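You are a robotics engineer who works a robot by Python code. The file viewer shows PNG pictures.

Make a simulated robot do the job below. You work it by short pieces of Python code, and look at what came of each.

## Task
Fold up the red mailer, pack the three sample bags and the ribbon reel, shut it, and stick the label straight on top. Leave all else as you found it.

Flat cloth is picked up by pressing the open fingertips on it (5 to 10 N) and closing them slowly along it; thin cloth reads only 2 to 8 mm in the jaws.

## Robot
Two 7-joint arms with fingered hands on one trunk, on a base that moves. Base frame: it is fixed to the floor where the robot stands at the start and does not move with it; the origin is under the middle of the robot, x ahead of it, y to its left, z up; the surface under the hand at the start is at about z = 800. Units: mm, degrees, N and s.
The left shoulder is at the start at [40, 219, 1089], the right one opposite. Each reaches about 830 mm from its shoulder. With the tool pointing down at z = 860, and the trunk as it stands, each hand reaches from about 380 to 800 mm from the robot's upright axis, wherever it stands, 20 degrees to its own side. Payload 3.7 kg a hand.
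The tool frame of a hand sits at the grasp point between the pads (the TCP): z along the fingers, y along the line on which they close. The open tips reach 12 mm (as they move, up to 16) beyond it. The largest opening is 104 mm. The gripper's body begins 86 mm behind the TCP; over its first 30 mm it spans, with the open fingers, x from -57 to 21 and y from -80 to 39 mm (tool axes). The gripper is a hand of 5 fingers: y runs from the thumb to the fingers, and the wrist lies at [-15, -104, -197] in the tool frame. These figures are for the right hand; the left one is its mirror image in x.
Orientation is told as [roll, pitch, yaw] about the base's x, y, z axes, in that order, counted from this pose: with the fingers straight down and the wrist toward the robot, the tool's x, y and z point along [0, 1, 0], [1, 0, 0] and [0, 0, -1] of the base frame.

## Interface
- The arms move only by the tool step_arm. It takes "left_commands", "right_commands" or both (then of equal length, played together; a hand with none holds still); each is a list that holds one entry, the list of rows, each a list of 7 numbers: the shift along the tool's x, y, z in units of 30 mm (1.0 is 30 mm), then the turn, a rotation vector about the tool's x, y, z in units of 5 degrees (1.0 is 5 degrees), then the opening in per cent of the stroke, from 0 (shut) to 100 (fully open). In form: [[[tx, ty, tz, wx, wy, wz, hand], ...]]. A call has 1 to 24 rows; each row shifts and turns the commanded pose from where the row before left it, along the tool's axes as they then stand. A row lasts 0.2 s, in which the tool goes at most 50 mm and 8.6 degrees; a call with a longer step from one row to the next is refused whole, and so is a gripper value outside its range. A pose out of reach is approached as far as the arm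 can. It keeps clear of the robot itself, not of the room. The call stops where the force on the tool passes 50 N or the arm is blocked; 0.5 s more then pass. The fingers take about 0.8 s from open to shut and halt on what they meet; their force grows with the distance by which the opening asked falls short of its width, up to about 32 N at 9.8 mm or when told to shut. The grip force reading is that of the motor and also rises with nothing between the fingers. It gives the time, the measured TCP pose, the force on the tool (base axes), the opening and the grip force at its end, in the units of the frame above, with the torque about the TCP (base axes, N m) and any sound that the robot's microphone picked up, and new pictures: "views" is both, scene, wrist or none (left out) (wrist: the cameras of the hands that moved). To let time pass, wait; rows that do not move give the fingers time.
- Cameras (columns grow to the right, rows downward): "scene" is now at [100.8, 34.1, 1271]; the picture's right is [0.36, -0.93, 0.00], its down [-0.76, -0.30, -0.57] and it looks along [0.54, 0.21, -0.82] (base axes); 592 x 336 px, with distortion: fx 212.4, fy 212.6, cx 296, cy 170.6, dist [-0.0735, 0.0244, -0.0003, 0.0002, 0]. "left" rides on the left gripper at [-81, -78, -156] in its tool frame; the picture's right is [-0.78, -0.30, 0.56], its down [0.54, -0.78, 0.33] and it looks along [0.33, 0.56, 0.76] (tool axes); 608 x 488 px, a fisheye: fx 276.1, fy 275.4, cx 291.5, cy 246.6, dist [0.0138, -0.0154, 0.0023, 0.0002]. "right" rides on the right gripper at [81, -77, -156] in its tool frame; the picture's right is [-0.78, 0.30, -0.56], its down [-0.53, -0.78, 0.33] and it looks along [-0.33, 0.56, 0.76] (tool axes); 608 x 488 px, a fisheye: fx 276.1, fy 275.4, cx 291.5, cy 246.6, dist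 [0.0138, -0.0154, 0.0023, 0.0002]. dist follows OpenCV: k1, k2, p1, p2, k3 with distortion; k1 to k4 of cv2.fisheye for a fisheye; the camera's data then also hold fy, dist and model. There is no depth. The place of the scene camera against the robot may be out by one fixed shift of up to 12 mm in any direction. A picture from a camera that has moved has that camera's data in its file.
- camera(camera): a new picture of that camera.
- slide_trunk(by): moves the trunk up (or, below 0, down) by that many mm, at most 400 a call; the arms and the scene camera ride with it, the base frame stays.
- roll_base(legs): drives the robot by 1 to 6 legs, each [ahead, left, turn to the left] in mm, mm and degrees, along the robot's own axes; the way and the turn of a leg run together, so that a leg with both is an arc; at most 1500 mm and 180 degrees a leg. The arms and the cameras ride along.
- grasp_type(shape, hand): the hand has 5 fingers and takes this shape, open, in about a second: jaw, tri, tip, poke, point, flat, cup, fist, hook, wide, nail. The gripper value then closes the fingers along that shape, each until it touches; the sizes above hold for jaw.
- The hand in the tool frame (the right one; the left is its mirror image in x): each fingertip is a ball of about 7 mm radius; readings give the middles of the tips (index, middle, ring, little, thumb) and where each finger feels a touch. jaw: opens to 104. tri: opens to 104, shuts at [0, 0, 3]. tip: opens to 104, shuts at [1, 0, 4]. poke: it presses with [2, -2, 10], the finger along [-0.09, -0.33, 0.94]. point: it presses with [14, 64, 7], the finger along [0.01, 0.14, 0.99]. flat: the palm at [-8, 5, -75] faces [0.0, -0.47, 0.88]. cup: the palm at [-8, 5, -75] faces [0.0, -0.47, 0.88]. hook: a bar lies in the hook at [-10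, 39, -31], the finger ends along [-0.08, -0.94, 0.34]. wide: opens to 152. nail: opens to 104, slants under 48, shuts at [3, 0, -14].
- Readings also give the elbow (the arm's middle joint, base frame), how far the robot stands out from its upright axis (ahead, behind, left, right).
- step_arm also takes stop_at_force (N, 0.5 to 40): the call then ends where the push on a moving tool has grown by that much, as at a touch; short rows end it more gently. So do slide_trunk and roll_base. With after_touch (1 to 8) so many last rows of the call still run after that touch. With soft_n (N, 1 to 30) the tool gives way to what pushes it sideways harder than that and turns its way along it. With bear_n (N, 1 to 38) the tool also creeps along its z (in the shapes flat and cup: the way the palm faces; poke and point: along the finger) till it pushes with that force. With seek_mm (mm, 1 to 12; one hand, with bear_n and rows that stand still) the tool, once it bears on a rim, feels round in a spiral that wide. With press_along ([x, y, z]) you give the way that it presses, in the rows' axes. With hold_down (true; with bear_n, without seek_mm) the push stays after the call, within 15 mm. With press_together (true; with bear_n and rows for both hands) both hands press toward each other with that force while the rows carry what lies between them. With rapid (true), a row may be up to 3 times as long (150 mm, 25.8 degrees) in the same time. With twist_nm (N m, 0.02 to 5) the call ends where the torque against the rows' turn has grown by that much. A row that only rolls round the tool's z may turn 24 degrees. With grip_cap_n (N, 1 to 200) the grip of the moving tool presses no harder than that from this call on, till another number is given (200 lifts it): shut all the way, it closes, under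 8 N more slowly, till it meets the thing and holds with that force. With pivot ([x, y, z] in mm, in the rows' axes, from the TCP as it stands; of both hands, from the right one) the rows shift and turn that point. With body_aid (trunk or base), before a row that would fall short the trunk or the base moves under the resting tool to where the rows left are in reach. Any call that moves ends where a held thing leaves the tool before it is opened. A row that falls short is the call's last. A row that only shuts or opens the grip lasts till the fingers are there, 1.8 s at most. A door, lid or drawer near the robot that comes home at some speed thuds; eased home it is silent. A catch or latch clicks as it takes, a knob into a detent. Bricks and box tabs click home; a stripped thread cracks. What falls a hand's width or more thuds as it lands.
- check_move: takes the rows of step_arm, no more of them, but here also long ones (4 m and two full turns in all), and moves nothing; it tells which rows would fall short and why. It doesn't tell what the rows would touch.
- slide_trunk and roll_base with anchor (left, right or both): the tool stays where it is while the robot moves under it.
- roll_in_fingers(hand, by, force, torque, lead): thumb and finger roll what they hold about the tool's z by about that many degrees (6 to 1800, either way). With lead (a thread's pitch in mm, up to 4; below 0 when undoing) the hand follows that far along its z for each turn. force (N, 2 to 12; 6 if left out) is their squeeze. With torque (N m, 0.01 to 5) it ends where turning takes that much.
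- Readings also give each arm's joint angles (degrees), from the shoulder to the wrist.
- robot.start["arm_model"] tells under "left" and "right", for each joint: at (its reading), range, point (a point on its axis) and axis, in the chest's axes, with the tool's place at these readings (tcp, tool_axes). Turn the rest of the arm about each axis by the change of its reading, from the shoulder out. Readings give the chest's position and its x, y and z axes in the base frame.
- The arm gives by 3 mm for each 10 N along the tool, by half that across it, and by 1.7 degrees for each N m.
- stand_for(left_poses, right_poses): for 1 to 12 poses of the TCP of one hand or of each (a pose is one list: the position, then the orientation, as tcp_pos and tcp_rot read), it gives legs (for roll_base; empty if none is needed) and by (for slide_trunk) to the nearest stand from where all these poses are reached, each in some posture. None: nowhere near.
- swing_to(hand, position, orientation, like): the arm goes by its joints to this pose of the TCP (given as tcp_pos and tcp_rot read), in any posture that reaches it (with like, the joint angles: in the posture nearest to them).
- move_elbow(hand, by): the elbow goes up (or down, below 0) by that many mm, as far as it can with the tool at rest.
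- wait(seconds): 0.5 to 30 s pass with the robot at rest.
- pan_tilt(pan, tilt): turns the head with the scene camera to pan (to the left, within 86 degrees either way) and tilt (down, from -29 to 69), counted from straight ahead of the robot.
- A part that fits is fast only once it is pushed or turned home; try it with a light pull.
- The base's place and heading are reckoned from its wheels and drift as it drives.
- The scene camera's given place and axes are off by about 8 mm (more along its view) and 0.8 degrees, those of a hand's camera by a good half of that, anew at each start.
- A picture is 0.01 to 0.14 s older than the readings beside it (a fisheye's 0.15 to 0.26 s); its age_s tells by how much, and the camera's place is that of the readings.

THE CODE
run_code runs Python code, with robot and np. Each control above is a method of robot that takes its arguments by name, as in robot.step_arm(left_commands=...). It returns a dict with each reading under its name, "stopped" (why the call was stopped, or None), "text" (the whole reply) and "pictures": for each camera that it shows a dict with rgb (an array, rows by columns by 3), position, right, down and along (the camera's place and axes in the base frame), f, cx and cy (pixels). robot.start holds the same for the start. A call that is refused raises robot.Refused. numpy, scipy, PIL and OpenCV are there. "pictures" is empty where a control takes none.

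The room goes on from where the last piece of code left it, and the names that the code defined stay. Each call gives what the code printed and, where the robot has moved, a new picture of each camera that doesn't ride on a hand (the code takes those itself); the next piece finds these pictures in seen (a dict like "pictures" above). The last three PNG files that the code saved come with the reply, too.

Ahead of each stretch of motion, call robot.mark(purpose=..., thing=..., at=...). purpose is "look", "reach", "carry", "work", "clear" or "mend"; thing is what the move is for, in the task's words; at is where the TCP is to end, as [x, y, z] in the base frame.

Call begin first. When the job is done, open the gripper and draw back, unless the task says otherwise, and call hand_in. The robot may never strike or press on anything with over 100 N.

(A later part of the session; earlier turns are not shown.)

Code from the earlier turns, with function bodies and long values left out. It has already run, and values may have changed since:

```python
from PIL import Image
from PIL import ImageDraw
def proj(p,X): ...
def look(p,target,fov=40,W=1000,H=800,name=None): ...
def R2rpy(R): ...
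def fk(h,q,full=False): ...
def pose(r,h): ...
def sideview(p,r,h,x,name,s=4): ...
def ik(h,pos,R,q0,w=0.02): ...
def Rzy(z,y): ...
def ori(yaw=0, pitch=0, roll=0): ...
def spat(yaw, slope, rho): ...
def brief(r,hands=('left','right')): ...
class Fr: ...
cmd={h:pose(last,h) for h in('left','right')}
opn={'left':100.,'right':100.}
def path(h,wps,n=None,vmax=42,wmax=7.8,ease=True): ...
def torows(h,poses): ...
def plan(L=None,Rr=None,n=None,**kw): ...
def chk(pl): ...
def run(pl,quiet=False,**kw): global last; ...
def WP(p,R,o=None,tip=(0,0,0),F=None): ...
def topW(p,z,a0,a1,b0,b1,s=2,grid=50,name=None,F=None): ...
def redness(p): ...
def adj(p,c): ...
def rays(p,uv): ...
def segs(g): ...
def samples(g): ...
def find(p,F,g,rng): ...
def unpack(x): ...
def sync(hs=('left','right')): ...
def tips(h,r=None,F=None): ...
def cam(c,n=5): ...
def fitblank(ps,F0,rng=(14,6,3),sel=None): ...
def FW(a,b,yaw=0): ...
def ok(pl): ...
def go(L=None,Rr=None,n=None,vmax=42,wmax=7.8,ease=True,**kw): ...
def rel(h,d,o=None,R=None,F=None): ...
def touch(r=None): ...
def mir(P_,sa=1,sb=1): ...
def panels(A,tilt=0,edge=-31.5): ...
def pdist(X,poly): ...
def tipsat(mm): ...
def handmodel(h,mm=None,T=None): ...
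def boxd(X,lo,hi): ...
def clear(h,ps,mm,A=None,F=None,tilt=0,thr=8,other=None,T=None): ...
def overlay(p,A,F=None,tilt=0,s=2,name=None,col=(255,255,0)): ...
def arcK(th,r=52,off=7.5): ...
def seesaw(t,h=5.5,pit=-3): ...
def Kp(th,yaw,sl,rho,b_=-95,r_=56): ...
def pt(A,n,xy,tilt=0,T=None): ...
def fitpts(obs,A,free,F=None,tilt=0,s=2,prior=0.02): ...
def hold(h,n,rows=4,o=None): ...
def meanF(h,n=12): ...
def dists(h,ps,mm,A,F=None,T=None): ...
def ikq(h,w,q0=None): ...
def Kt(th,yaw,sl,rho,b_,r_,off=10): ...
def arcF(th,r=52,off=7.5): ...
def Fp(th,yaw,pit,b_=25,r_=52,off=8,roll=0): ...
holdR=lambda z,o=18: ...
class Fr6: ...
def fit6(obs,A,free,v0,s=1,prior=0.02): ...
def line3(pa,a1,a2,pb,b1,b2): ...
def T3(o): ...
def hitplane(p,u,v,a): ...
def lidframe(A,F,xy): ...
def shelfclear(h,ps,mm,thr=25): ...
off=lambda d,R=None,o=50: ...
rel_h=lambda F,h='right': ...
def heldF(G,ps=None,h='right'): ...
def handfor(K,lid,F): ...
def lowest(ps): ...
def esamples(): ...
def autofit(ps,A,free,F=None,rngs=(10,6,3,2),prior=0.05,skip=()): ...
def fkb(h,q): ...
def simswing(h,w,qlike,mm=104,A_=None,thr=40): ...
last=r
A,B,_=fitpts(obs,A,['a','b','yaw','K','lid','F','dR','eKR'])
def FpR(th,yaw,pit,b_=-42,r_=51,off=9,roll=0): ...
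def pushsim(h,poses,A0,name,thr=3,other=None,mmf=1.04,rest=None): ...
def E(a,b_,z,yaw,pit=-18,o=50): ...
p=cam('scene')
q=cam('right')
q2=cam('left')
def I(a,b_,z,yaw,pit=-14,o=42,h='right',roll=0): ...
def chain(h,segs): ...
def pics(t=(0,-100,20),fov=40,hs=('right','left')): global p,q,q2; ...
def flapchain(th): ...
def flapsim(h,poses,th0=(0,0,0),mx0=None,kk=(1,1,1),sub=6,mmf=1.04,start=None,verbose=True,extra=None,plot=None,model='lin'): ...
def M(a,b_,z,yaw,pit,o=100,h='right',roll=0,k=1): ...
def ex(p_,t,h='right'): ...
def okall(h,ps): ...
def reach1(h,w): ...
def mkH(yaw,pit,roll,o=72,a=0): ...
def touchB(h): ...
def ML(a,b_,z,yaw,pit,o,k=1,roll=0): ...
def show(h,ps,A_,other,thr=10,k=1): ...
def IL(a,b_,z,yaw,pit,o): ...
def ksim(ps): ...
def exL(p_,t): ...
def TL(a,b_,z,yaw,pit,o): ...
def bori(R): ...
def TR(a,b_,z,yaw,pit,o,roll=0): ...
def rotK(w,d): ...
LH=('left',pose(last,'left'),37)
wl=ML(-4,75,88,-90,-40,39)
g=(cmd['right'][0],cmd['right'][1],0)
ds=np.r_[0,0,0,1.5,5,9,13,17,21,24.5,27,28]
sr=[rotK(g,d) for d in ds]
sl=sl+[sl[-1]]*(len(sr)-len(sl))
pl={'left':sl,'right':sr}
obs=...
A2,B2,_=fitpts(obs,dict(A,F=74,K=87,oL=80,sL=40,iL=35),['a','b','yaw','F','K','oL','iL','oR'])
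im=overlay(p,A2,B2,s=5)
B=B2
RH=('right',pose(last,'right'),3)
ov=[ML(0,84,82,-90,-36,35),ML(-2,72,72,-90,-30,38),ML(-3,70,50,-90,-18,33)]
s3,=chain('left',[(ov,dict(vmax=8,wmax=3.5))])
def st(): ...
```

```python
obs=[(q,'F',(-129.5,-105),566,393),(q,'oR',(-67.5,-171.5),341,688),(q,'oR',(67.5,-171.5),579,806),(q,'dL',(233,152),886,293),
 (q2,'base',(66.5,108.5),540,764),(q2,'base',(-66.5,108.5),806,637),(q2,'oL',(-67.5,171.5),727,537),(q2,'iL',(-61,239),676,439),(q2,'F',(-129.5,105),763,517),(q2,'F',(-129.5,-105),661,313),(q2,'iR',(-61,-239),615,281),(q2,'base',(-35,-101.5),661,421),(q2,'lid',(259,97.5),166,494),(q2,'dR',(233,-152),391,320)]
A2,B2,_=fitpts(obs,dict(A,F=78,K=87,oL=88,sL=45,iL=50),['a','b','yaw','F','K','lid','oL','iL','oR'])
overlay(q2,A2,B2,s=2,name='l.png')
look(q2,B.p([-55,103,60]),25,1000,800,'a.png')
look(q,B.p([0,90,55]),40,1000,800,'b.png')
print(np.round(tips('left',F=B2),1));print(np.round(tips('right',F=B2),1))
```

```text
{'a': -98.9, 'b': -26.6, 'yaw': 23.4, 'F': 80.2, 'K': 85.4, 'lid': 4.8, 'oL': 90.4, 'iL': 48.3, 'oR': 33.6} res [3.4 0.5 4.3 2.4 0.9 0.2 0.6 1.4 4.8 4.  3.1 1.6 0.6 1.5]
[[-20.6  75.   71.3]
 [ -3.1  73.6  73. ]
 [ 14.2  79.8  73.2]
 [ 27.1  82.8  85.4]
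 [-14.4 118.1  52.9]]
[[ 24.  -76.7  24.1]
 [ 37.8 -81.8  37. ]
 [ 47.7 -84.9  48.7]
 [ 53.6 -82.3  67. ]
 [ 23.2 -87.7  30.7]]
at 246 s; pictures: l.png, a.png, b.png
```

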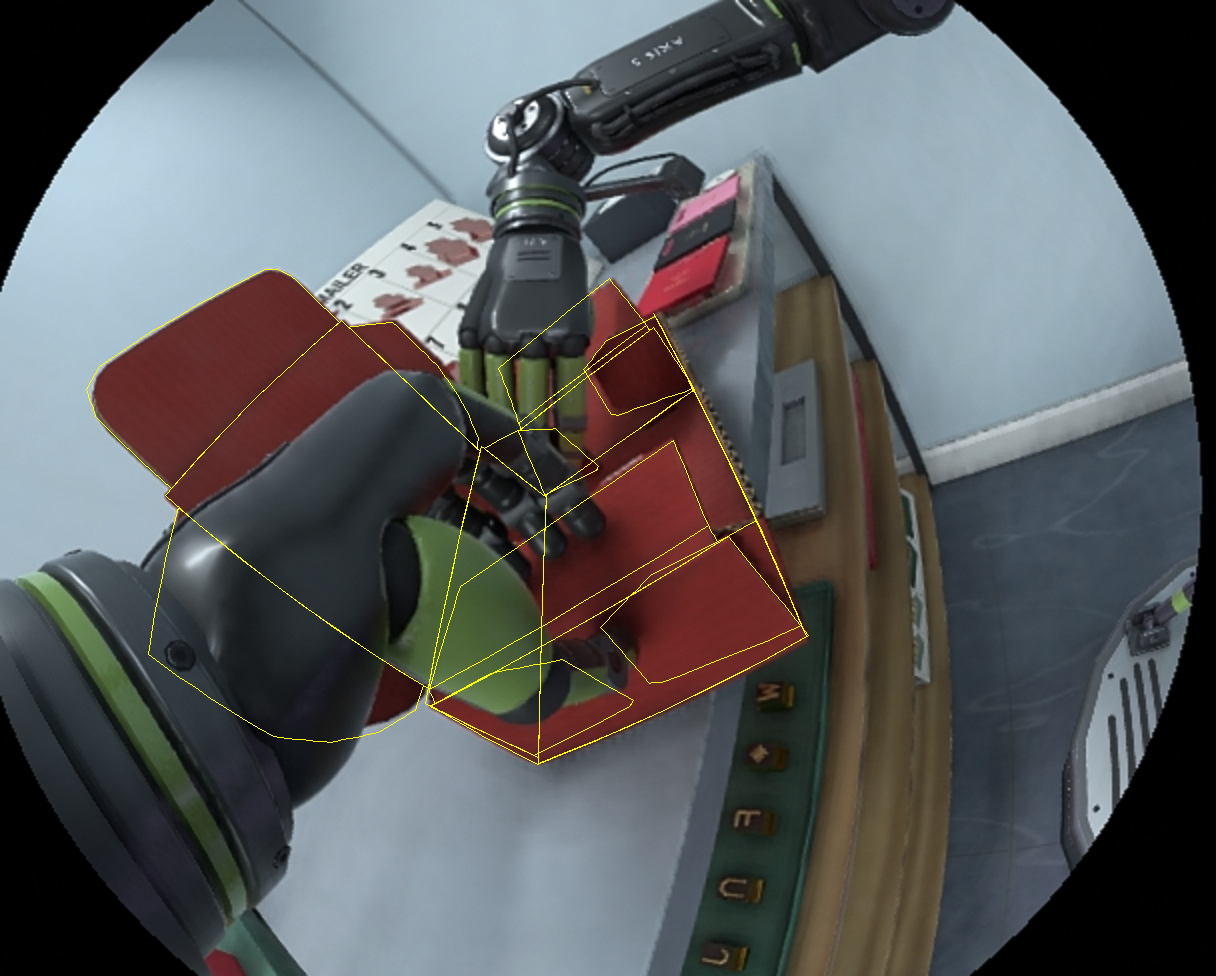

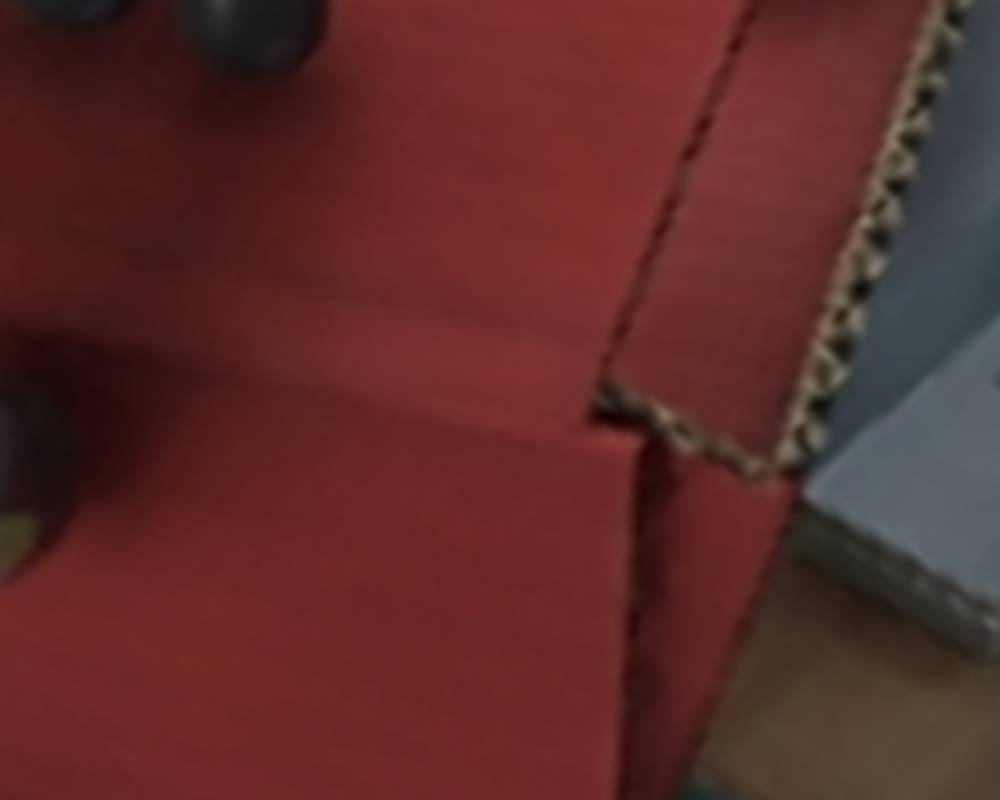

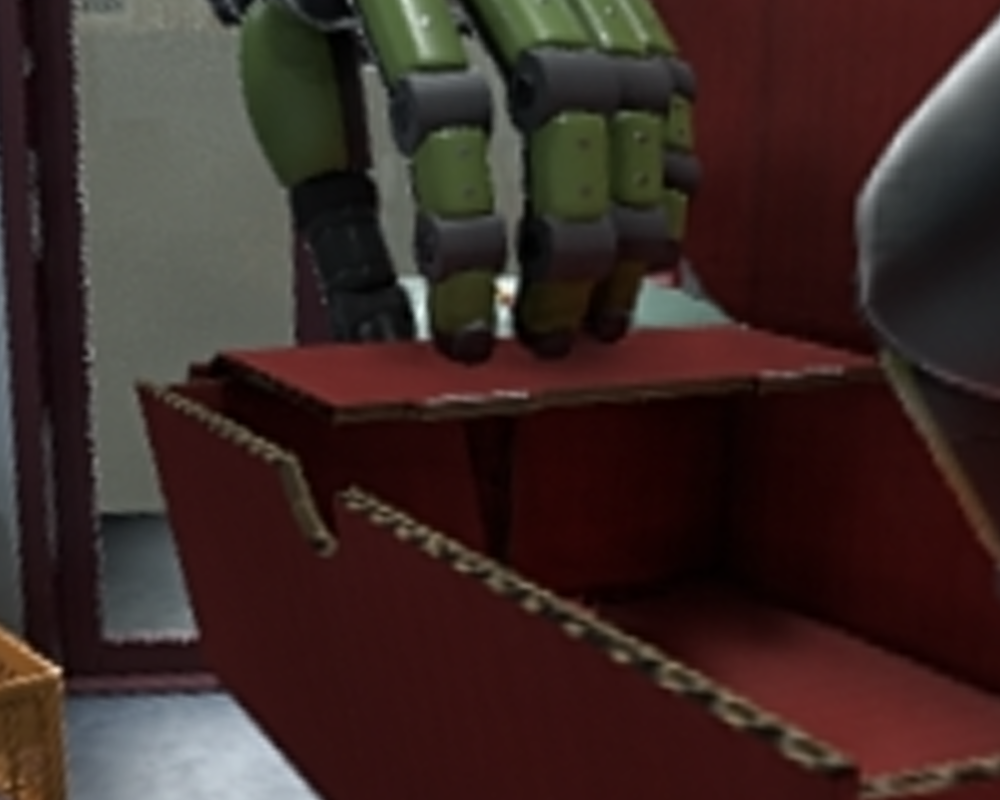

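```python
B=B2;A.update(A2)
p_,R_=cmd['left']
robot.mark(purpose='work',thing='red mailer: left inner wall',at=[float(v) for v in p_-[0,0,20]])
r=run({'left':[(p_,R_,opn['left'])]*9},bear_n=11,press_along=[float(v) for v in R_.T@np.array([0,0,-1.])])
st()
pics((0,0,50),50)
look(q,B.p([0,90,45]),45,1000,800,'r.png')
```

```text
left W [-148.9   56.    63.3] err [ 1.8 -1.5 -1.4] 0.3 F [-4.3  5.4 11.3] open 36.9 grip 5.3
time: 248.3 | left_mean force: [-4.26, 4.26, 10.6] | left_touch: [[-9.9, 24.6, 11.1], [9.0, 22.5, 11.2], -, -, [-1.3, -18.8, 5.1]] | right_mean force: [2.73, -1.69, 0.81] | right_touch: [[8.6, 8.2, 2.3], [-10.2, 3.3, 1.1], -, -, [1.0, 3.5, 0.0]] | left joints allow a turn about the tool's z of: [270.0, 0.0]
left [[-19.8, 72.7, 71.1], [-2.1, 71.5, 71.7], [15.2, 77.7, 71.9], [28.1, 80.7, 84.1], [-13.7, 116.8, 51.3]] [[-22.9, 68.6, 63.5], [-4.0, 70.6, 62.8], None, None, [-14.3, 110.5, 50.7]] F [-1.8  6.6 11.3] T [-0.14  0.01 -0.02]
right [[23.6, -76.6, 24.3], [37.0, -81.6, 36.2], [47.3, -84.9, 48.0], [53.3, -82.2, 67.2], [21.3, -88.9, 30.9]] [[20.7, -79.7, 24.5], [34.5, -85.7, 36.8], None, None, [25.1, -84.9, 30.8]] F [ 0.9 -2.   0.3] T [ 0.12 -0.05 -0.11]
at 248 s; pictures: scene, z.png, l.png, r.png
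```

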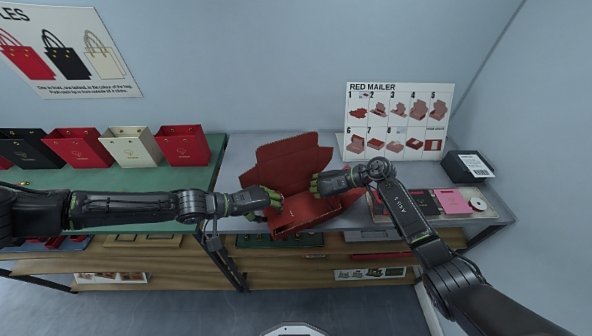

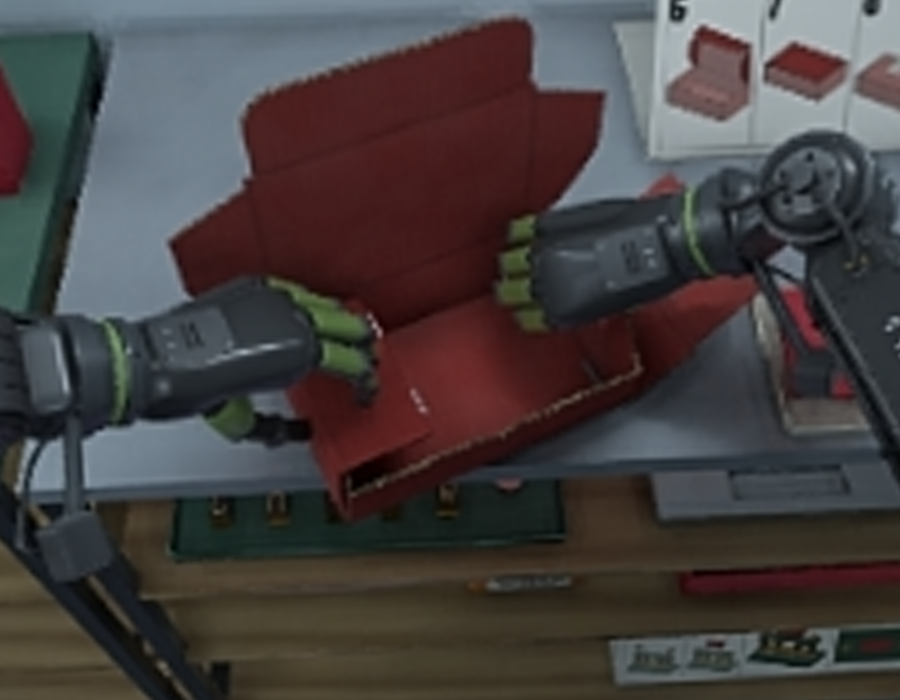

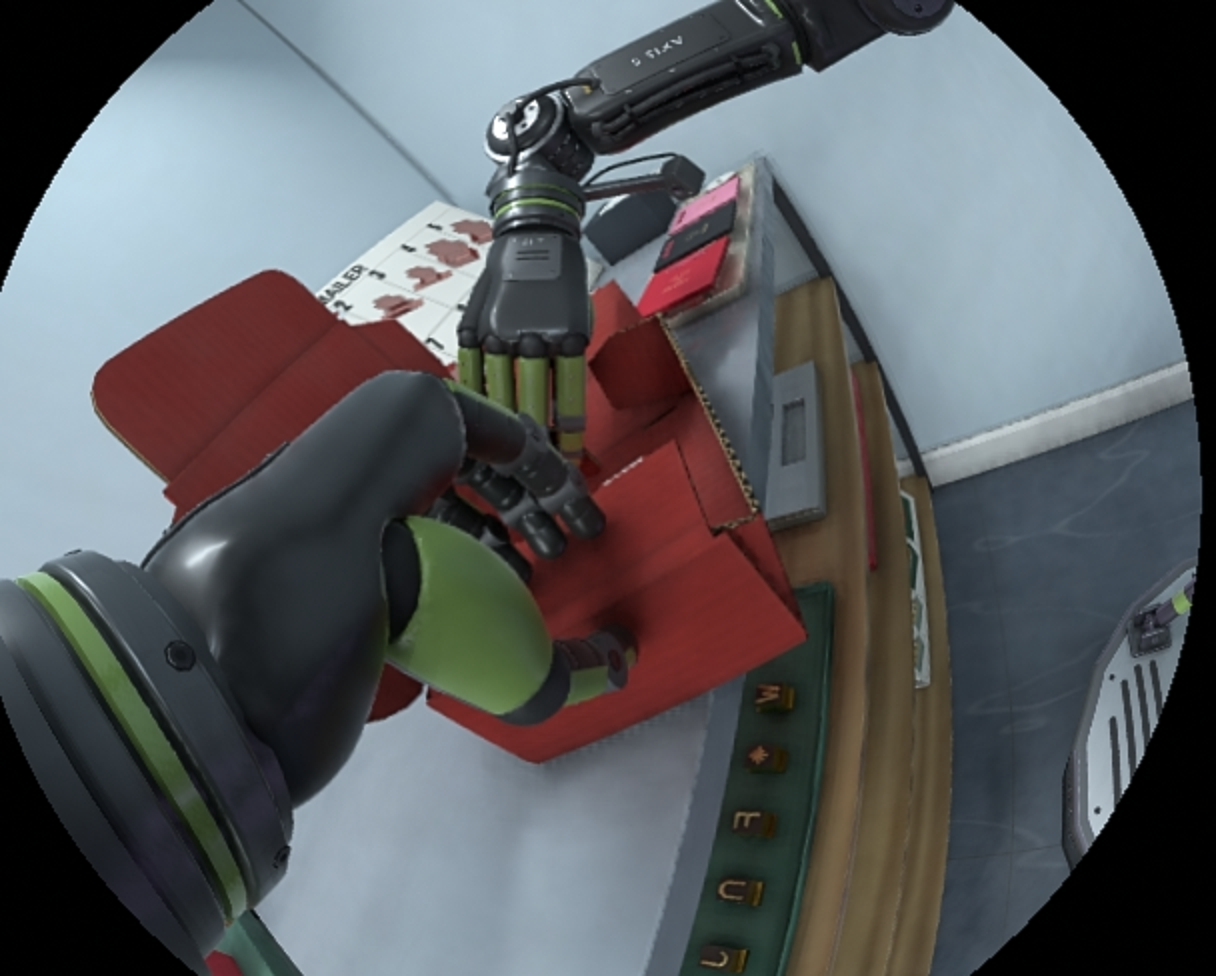

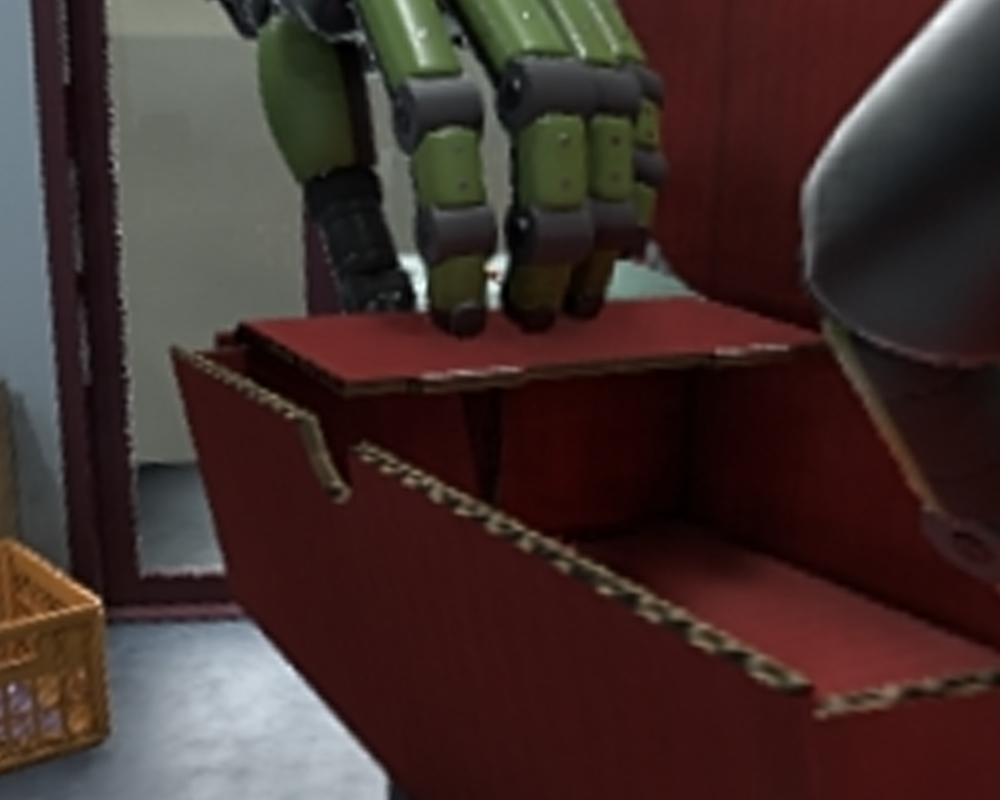

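```python
def zov(pic,t,fov,A_,name,F=None,Wd=1100,H=850,only=None,tilt=0):
    F=F or B;tp=F.p(t);look(pic,tp,fov,Wd,H,name);return
```

```text
at 248 s; pictures: none, as the robot has not moved
```

```python
def zov(pic,t,fov,A_,name,F=None,Wd=1100,H=850,only=None):
    F=F or B;v=look(pic,F.p(t),fov,Wd,H);im=Image.fromarray(v['rgb']);d=ImageDraw.Draw(im)
    for n,poly in panels(A_)[0].items():
        if only and n not in only: continue
        c={'eFL':(0,255,255),'eKL':(0,255,0),'eFR':(0,255,255),'eKR':(0,255,0)}.get(n,(255,255,0))
        for a,b in zip(poly,np.roll(poly,-1,0)):
            uv=proj(v,F.p(a+np.linspace(0,1,3)[:,None]*(b-a)))
            if uv.min()>-5000: d.line([tuple(x) for x in uv],fill=c)
    im.save(name);return v
A3=dict(A,sL=78,iL=14)
zov(q,[0,90,45],42,A3,'a.png',only=['base','F','K','oL','sL','iL','eFL','eKL'])
v=look(q,B.p([0,90,45]),42,1100,850);Image.fromarray((np.clip((v['rgb']/255.)**0.55*1.15,0,1)*255).astype('uint8')).save('b.png')
zov(p,[0,70,55],22,A3,'c.png',only=['base','F','K','oL','sL','iL','lid'])
```

```text
at 248 s; pictures: a.png, b.png, c.png
```

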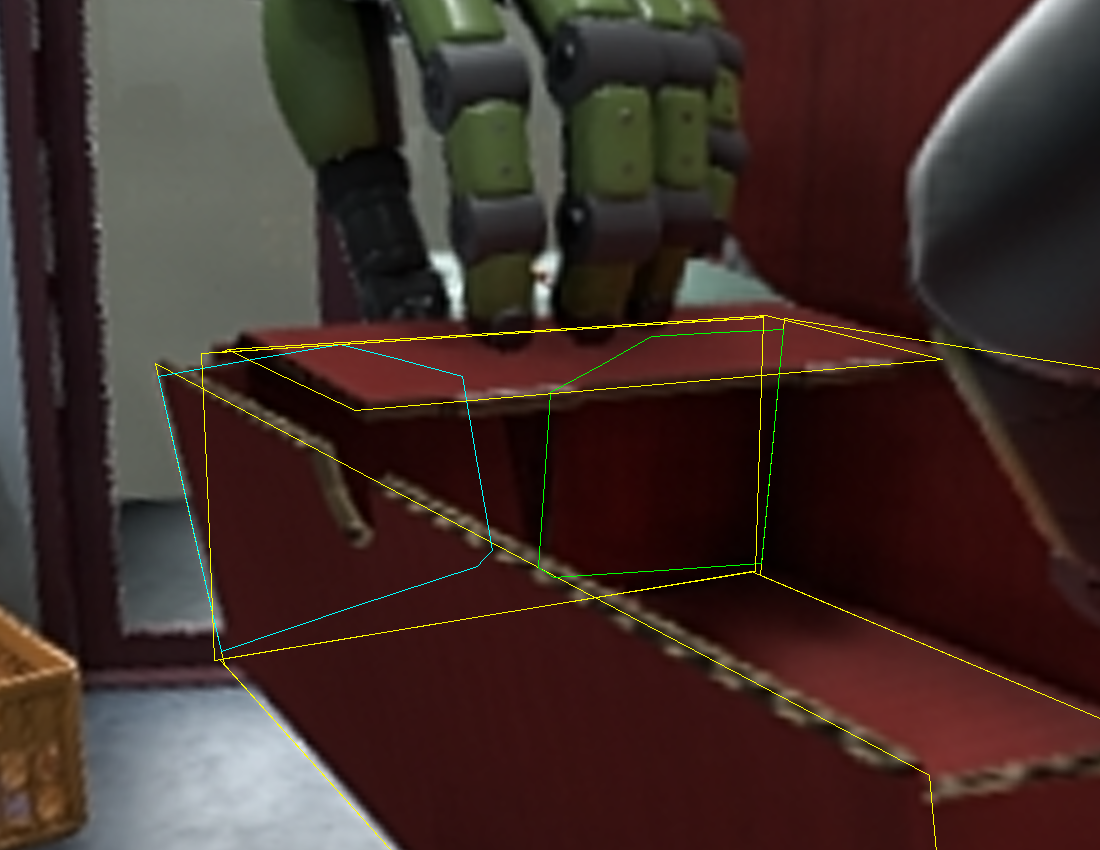

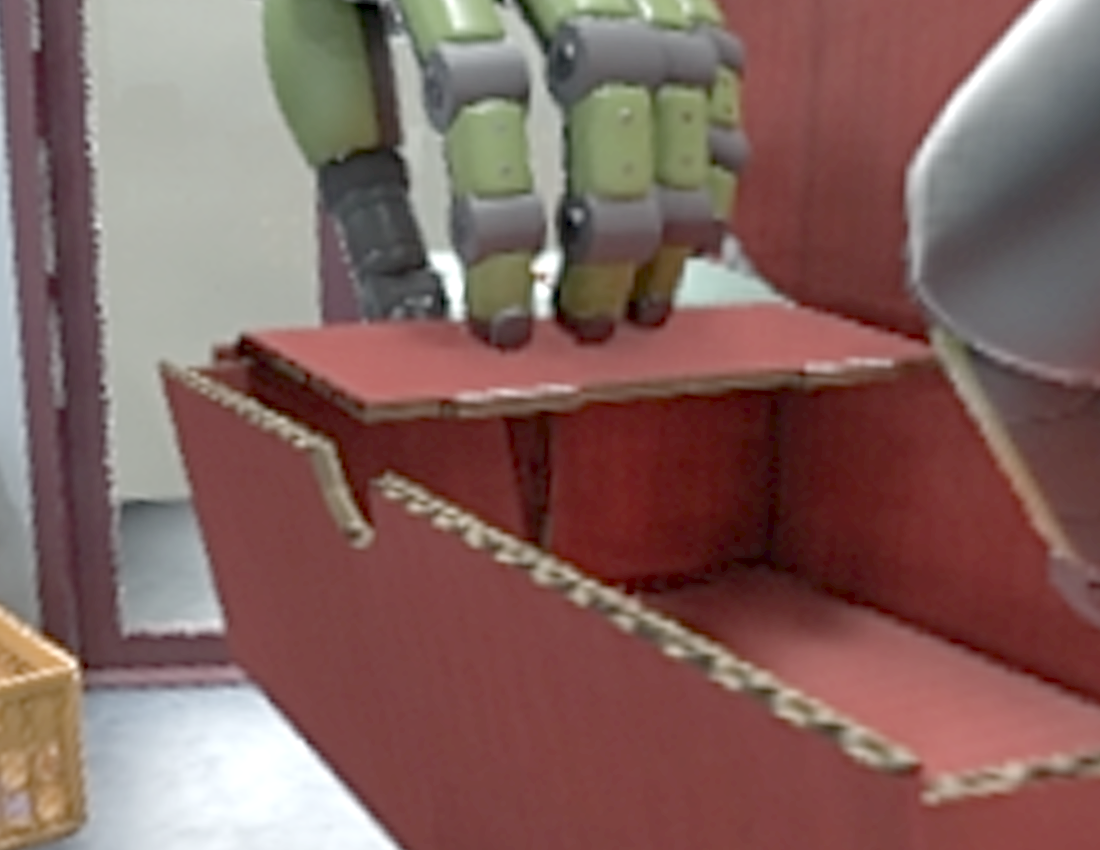

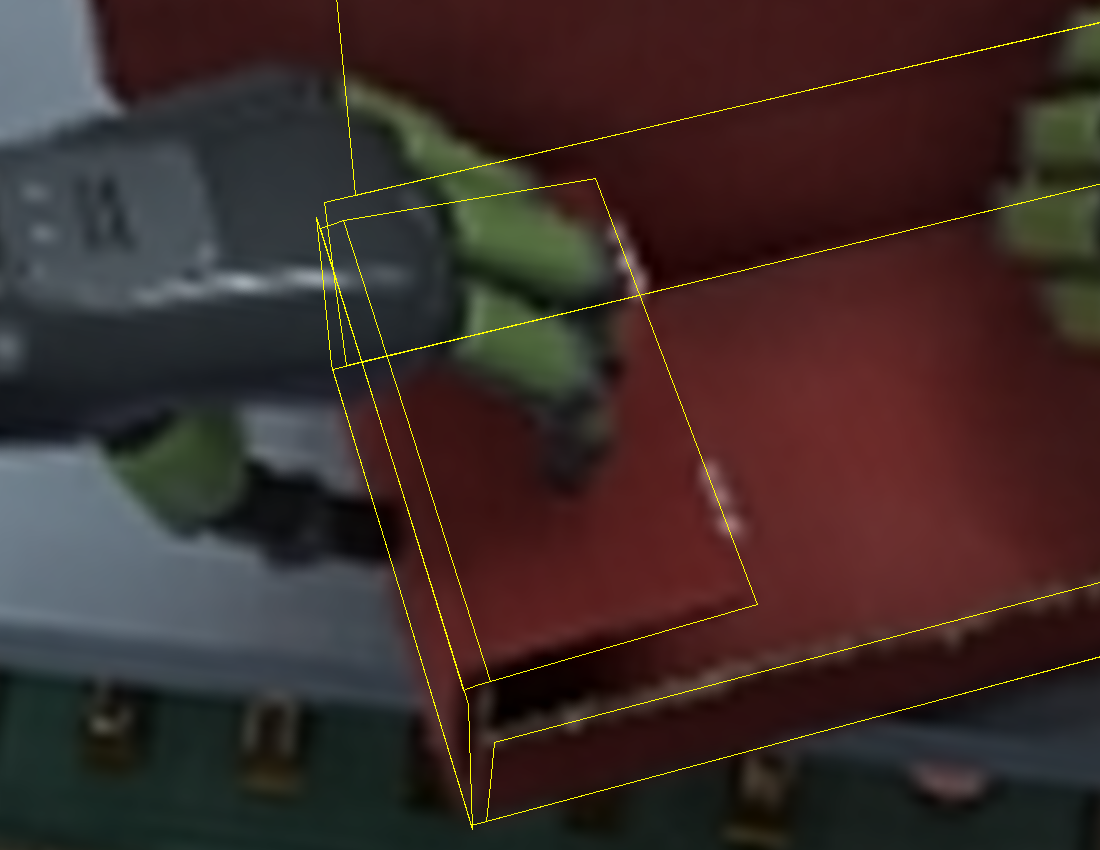

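```python
zov(q2,[-62,100,60],22,dict(A3,eFL=108),'a.png',only=['F','oL','sL','iL','eFL'])
v=look(q2,B.p([-62,100,60]),22,1100,850);Image.fromarray((np.clip((v['rgb']/255.)**0.7*1.15,0,1)*255).astype('uint8')).save('b.png')
v=look(q,B.p([-62,100,60]),13,1100,850);Image.fromarray((np.clip((v['rgb']/255.)**0.55*1.15,0,1)*255).astype('uint8')).save('c.png')
print(B.inv(q['position']),B.inv(q2['position']))
```

```text
[-138.7775673  -168.74146587   99.83923357] [-94.89155326 231.90053365 167.92136946]
at 248 s; pictures: a.png, b.png, c.png
```

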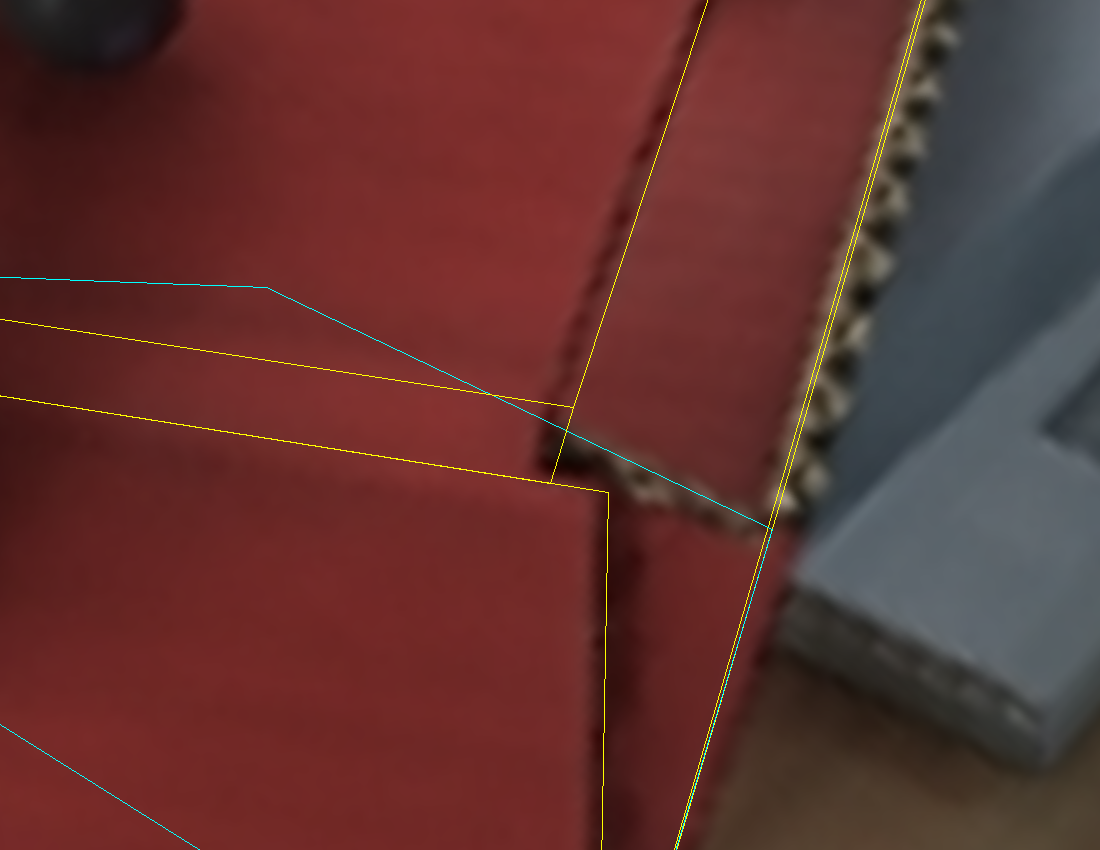

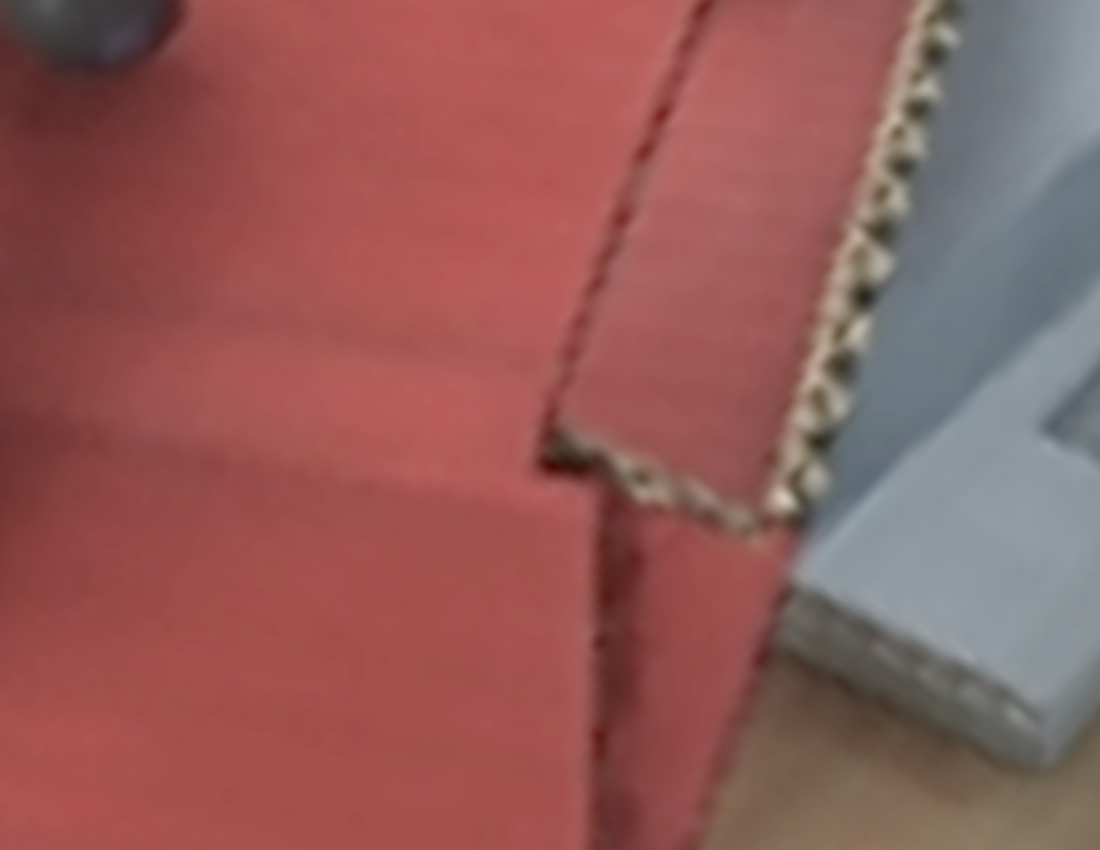

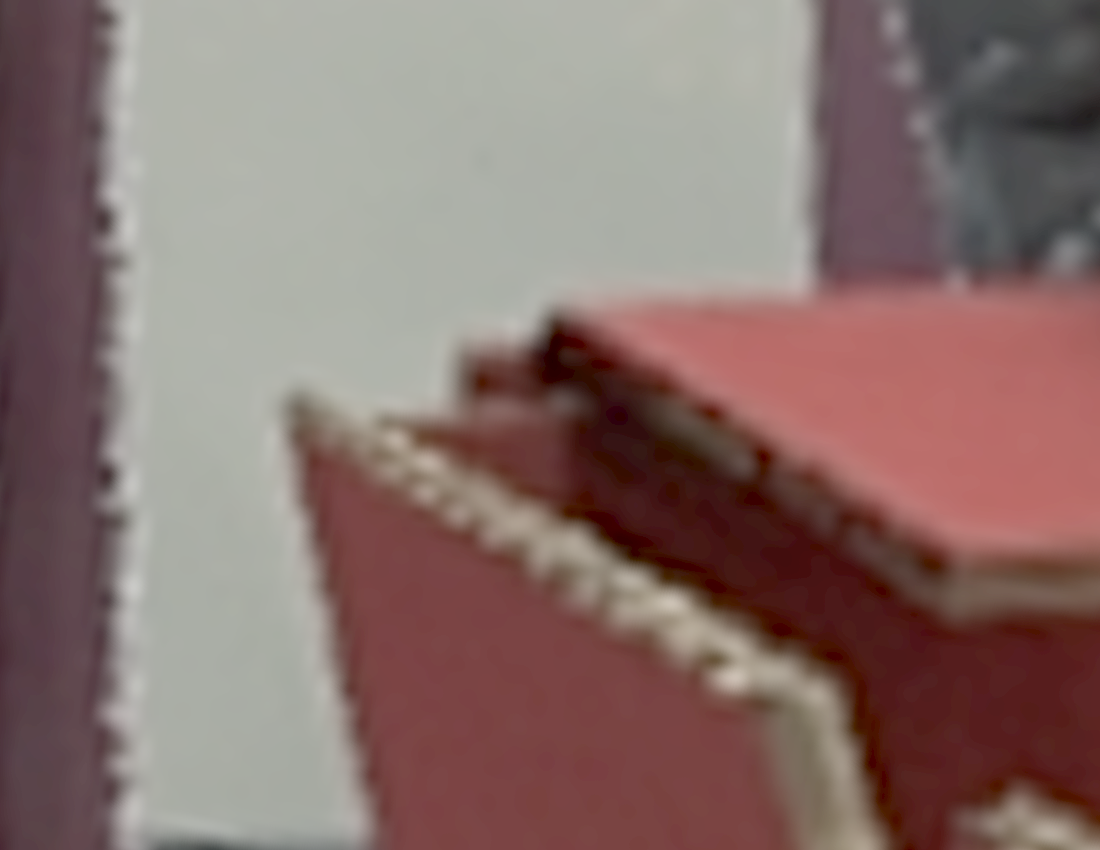

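```python
A.update(sL=47,iL=47,eFL=107,F=79,K=86,lid=3)
LH=('left',pose(last,'left'),37)
p_,R_=cmd['right']
op=[(p_+B.R@np.array([0,-3,0]),R_,42),(p_-R_[:,2]*62+B.R@np.array([4,-6,12]),R_,46)]
tr=[TR(-32,-84,104,62,4,66,-20),TR(-50,-62,86,32,11,84,-4),ML.__call__ and M(0,-46,50,23,12,84),M(0,-46,13,22,12,84)]
s0,s1,s2=chain('right',[(op[:1],dict(n=3,ease=False)),(op[1:],dict(n=4,ease=False)),(tr,dict(vmax=26,wmax=7))]);print(len(s0+s1+s2),ok({'right':s0+s1+s2}))
show('right',s0+s1+s2,dict(A,eKR=100),LH,thr=14)
```

```text
24 True
[ 39. -76.  33.] [  29. -105.   25.] K:lit 10, lid:lit 9, eFR:then -0, eKR:thb -1
[ 40. -70.  33.] [  29. -113.   25.] K:lit 9, lid:lit 9, eFR:then -0, eKR:thb 7, oR:thb 11
[ 40. -64.  33.] [  28. -121.   25.] K:lit 10, lid:lit 9, eFR:then 0, oR:thb 6
[ 31. -65.  48.] [  20. -123.   40.] eFR:thb 10
[ 23. -65.  64.] [  11. -125.   55.] eFR:thb 13
[ 14. -66.  79.] [   3. -126.   70.] 
[  6. -66.  94.] [  -6. -128.   86.] 
[  5. -65.  96.] [  -9. -128.   88.] 
[  3. -62.  99.] [ -17. -127.   92.] 
[  1. -60. 101.] [ -25. -127.   96.] 
[ -0. -58. 102.] [ -33. -126.   99.] 
[ -1. -56. 102.] [ -41. -124.  102.] 
[ -2. -54. 101.] [ -48. -122.  104.] 
[ -3. -53. 100.] [ -56. -119.  105.] 
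[ -4. -51.  98.] [ -64. -116.  104.] 
[ -4. -50.  94.] [ -71. -111.  103.] 
[ -4. -48.  90.] [ -78. -105.  101.] 
[ -4. -47.  85.] [ -84. -100.   99.] 
[ -4. -46.  78.] [-90. -94.  96.] 
[ -2. -46.  72.] [-93. -87.  93.] 
[ -1. -45.  60.] [-95. -79.  82.] 
[ -0. -46.  45.] [-95. -74.  68.] F:thb 10
[ -0. -46.  24.] [-96. -73.  47.] F:thb 4, eKR:lit 14
[ -0. -46.  13.] [-96. -73.  36.] table:mid 8, base:mid 6, F:thb 0, eKR:lit 14
at 248 s; pictures: scene
```

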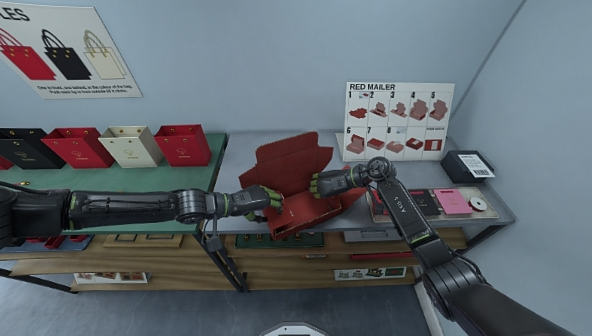

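```python
robot.mark(purpose='work',thing='red mailer: hold left inner wall',at=[float(v) for v in cmd['left'][0]])
r=hold('left',14,rows=2)
robot.mark(purpose='clear',thing='red mailer: back right ear',at=[float(v) for v in s1[-1][0]])
r=run({'right':s0+s1})
st()
pics((0,0,50),50)
overlay(q,dict(A,eKR=62),B,s=2,name='r.png');overlay(q2,dict(A,eKR=62),B,s=2,name='l.png')
```

```text
left W [-149.1   56.1   62.9] err [-0.2  0.1 -0.4] 0.1 F [-3.1  5.1 12.1] open 37.3 grip 4.8
time: 249.2 | left_mean force: [-4.21, 4.68, 12.1] | left_still pressing with: 14 | left_touch: [[-10.2, 24.0, 11.2], [9.1, 24.0, 11.0], -, -, [-1.1, -16.9, 5.1]] | right_mean force: [2.74, -1.9, 0.98] | right_touch: [[8.8, 8.4, 2.2], [-8.5, 4.2, 1.3], -, -, [0.9, 4.9, -0.7]] | left joints allow a turn about the tool's z of: [270.0, 0.0]
right W [ -68.7 -116.1   94.3] err [-1.7  1.3  4.9] 0.2 F [ 0.2  0.5 -0.3] open 47.4 grip 0.0
time: 251.9 | left_still pressing with: 14 | left_touch: [[-9.1, 25.0, 10.9], [9.2, 23.7, 11.4], -, -, [-0.8, -18.4, 4.7]] | right joints allow a turn about the tool's z of: [90.0, -210.0]
left [[-20.3, 71.8, 68.8], [-3.6, 71.4, 71.3], [14.1, 77.9, 71.0], [27.1, 80.9, 83.2], [-14.6, 115.9, 50.8]] [[-23.1, 68.6, 63.0], [-4.8, 69.6, 62.2], None, None, [-14.8, 110.5, 50.3]] F [ 0.   4.9 14.9] T [-0.17  0.03 -0.04]
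right [[-8.9, -62.9, 88.6], [4.4, -63.6, 99.3], [14.8, -63.8, 113.0], [19.9, -63.8, 132.4], [-7.1, -126.3, 90.5]] [] F [ 0.3  0.4 -0.3] T [-0.   -0.02  0.  ]
at 252 s; pictures: scene, z.png, r.png, l.png
```

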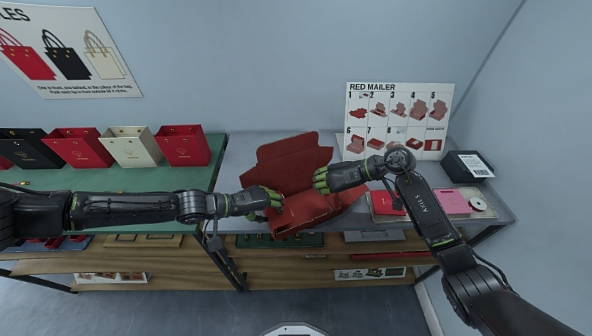

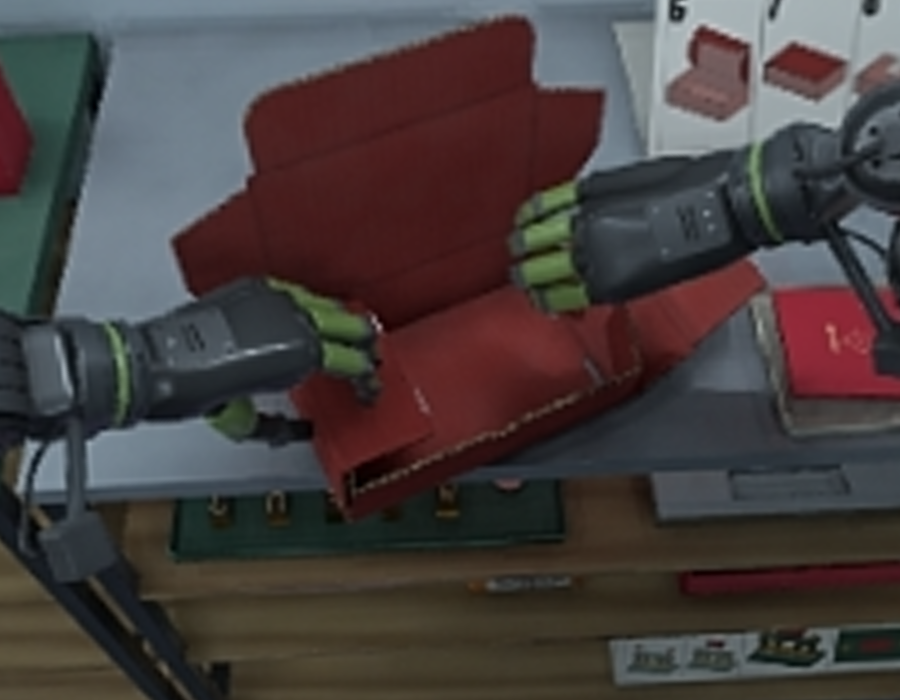

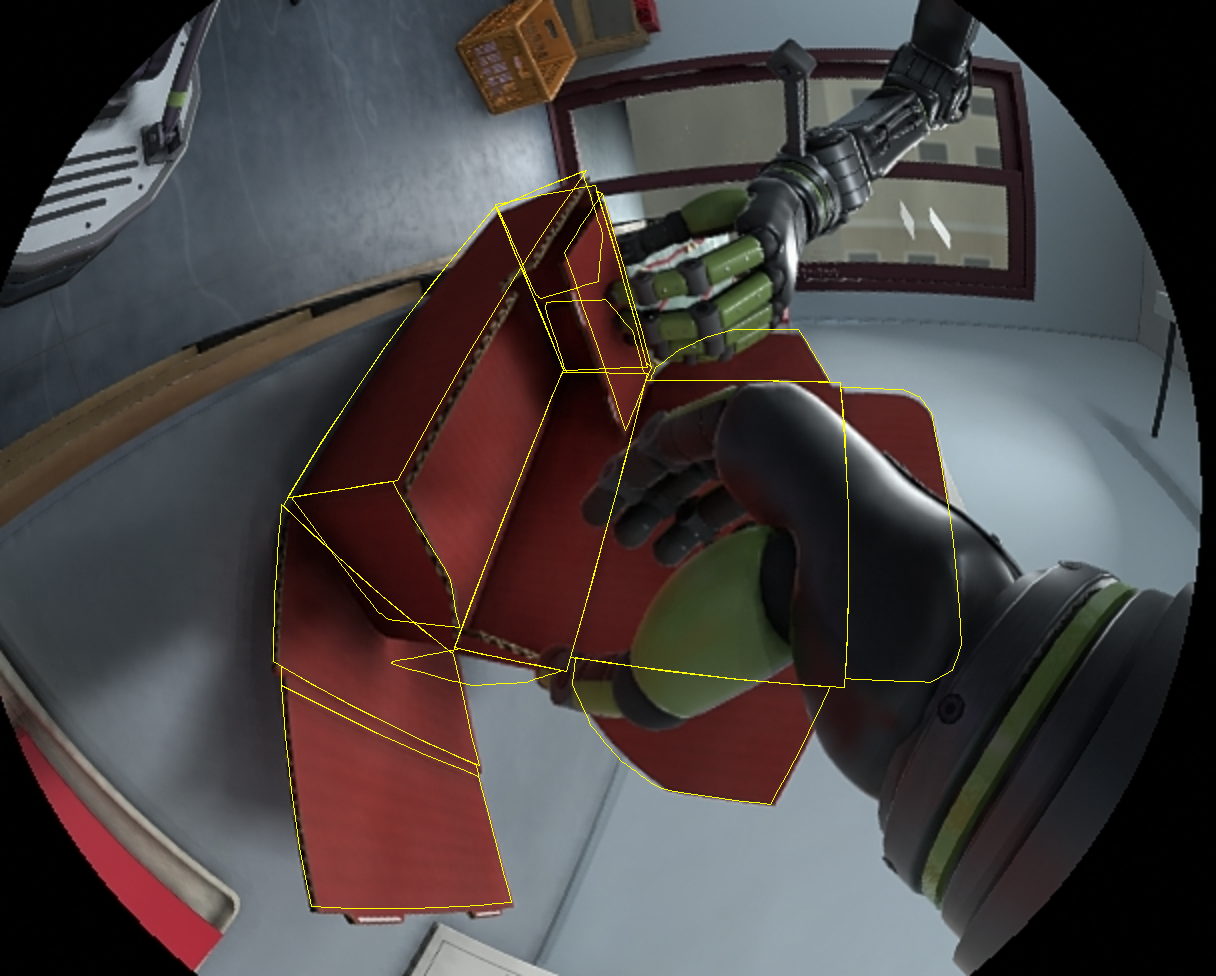

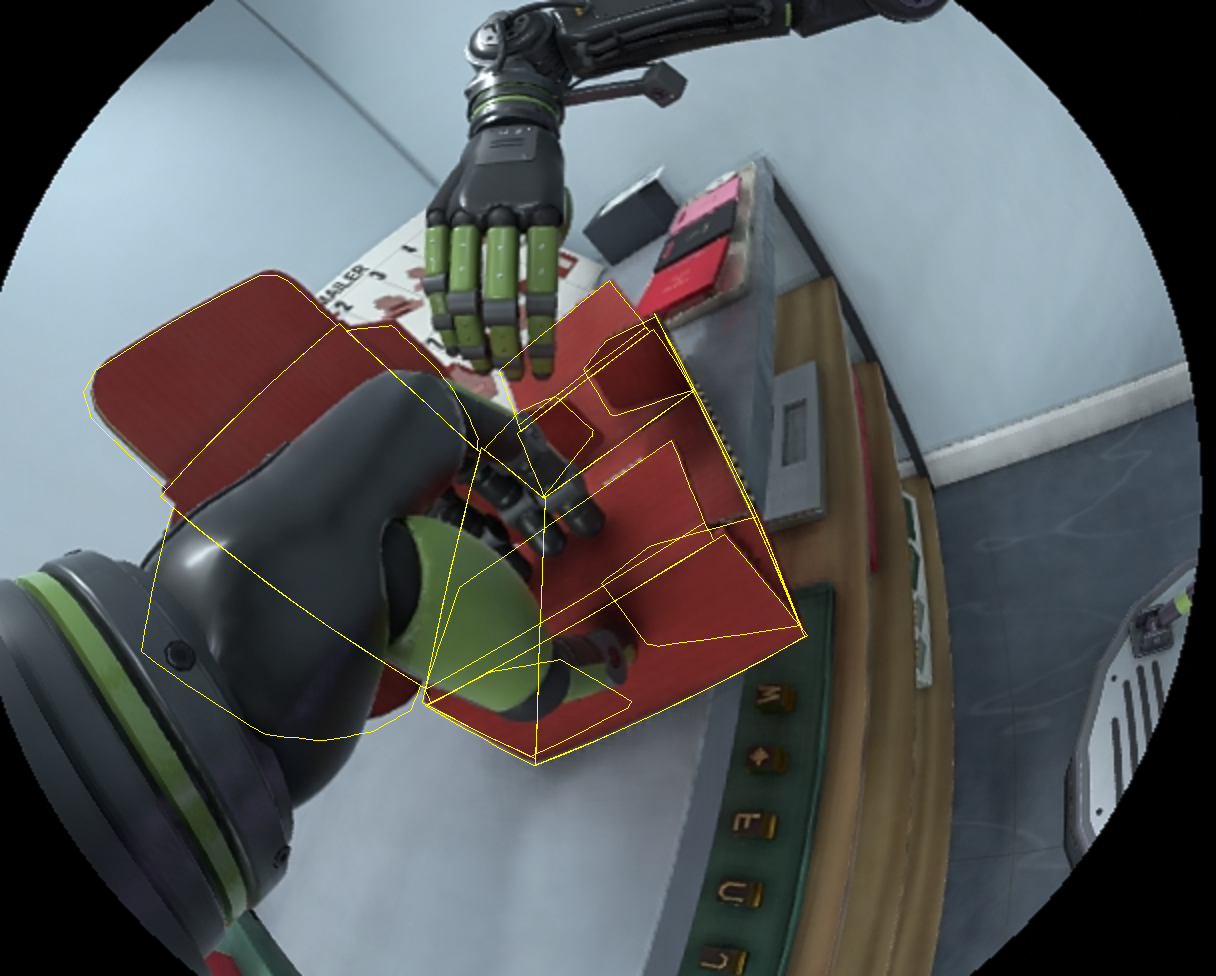

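```python
import inspect
print(A)
print(st())
pics(B.p([0,0,40]),60)
```

```text
{'K': 86, 'lid': 3, 'F': 79, 'dR': 0, 'eKR': 115, 'eFR': 74.54427243740162, 'oR': 33.63390522169456, 'sR': 0, 'iR': 0, 'oL': 90.43874279359612, 'eFL': 107, 'dL': 1, 'eKL': 90, 'sL': 47, 'iL': 47}
left [[-20.3, 71.8, 68.8], [-3.6, 71.4, 71.3], [14.1, 77.9, 71.0], [27.1, 80.9, 83.2], [-14.6, 115.9, 50.8]] [[-23.1, 68.6, 63.0], [-4.8, 69.6, 62.2], None, None, [-14.8, 110.5, 50.3]] F [ 0.   4.9 14.9] T [-0.17  0.03 -0.04]
right [[-8.9, -62.9, 88.6], [4.4, -63.6, 99.3], [14.8, -63.8, 113.0], [19.9, -63.8, 132.4], [-7.1, -126.3, 90.5]] [] F [ 0.3  0.4 -0.3] T [-0.   -0.02  0.  ]
None
at 252 s; pictures: z.png, r.png, l.png
```

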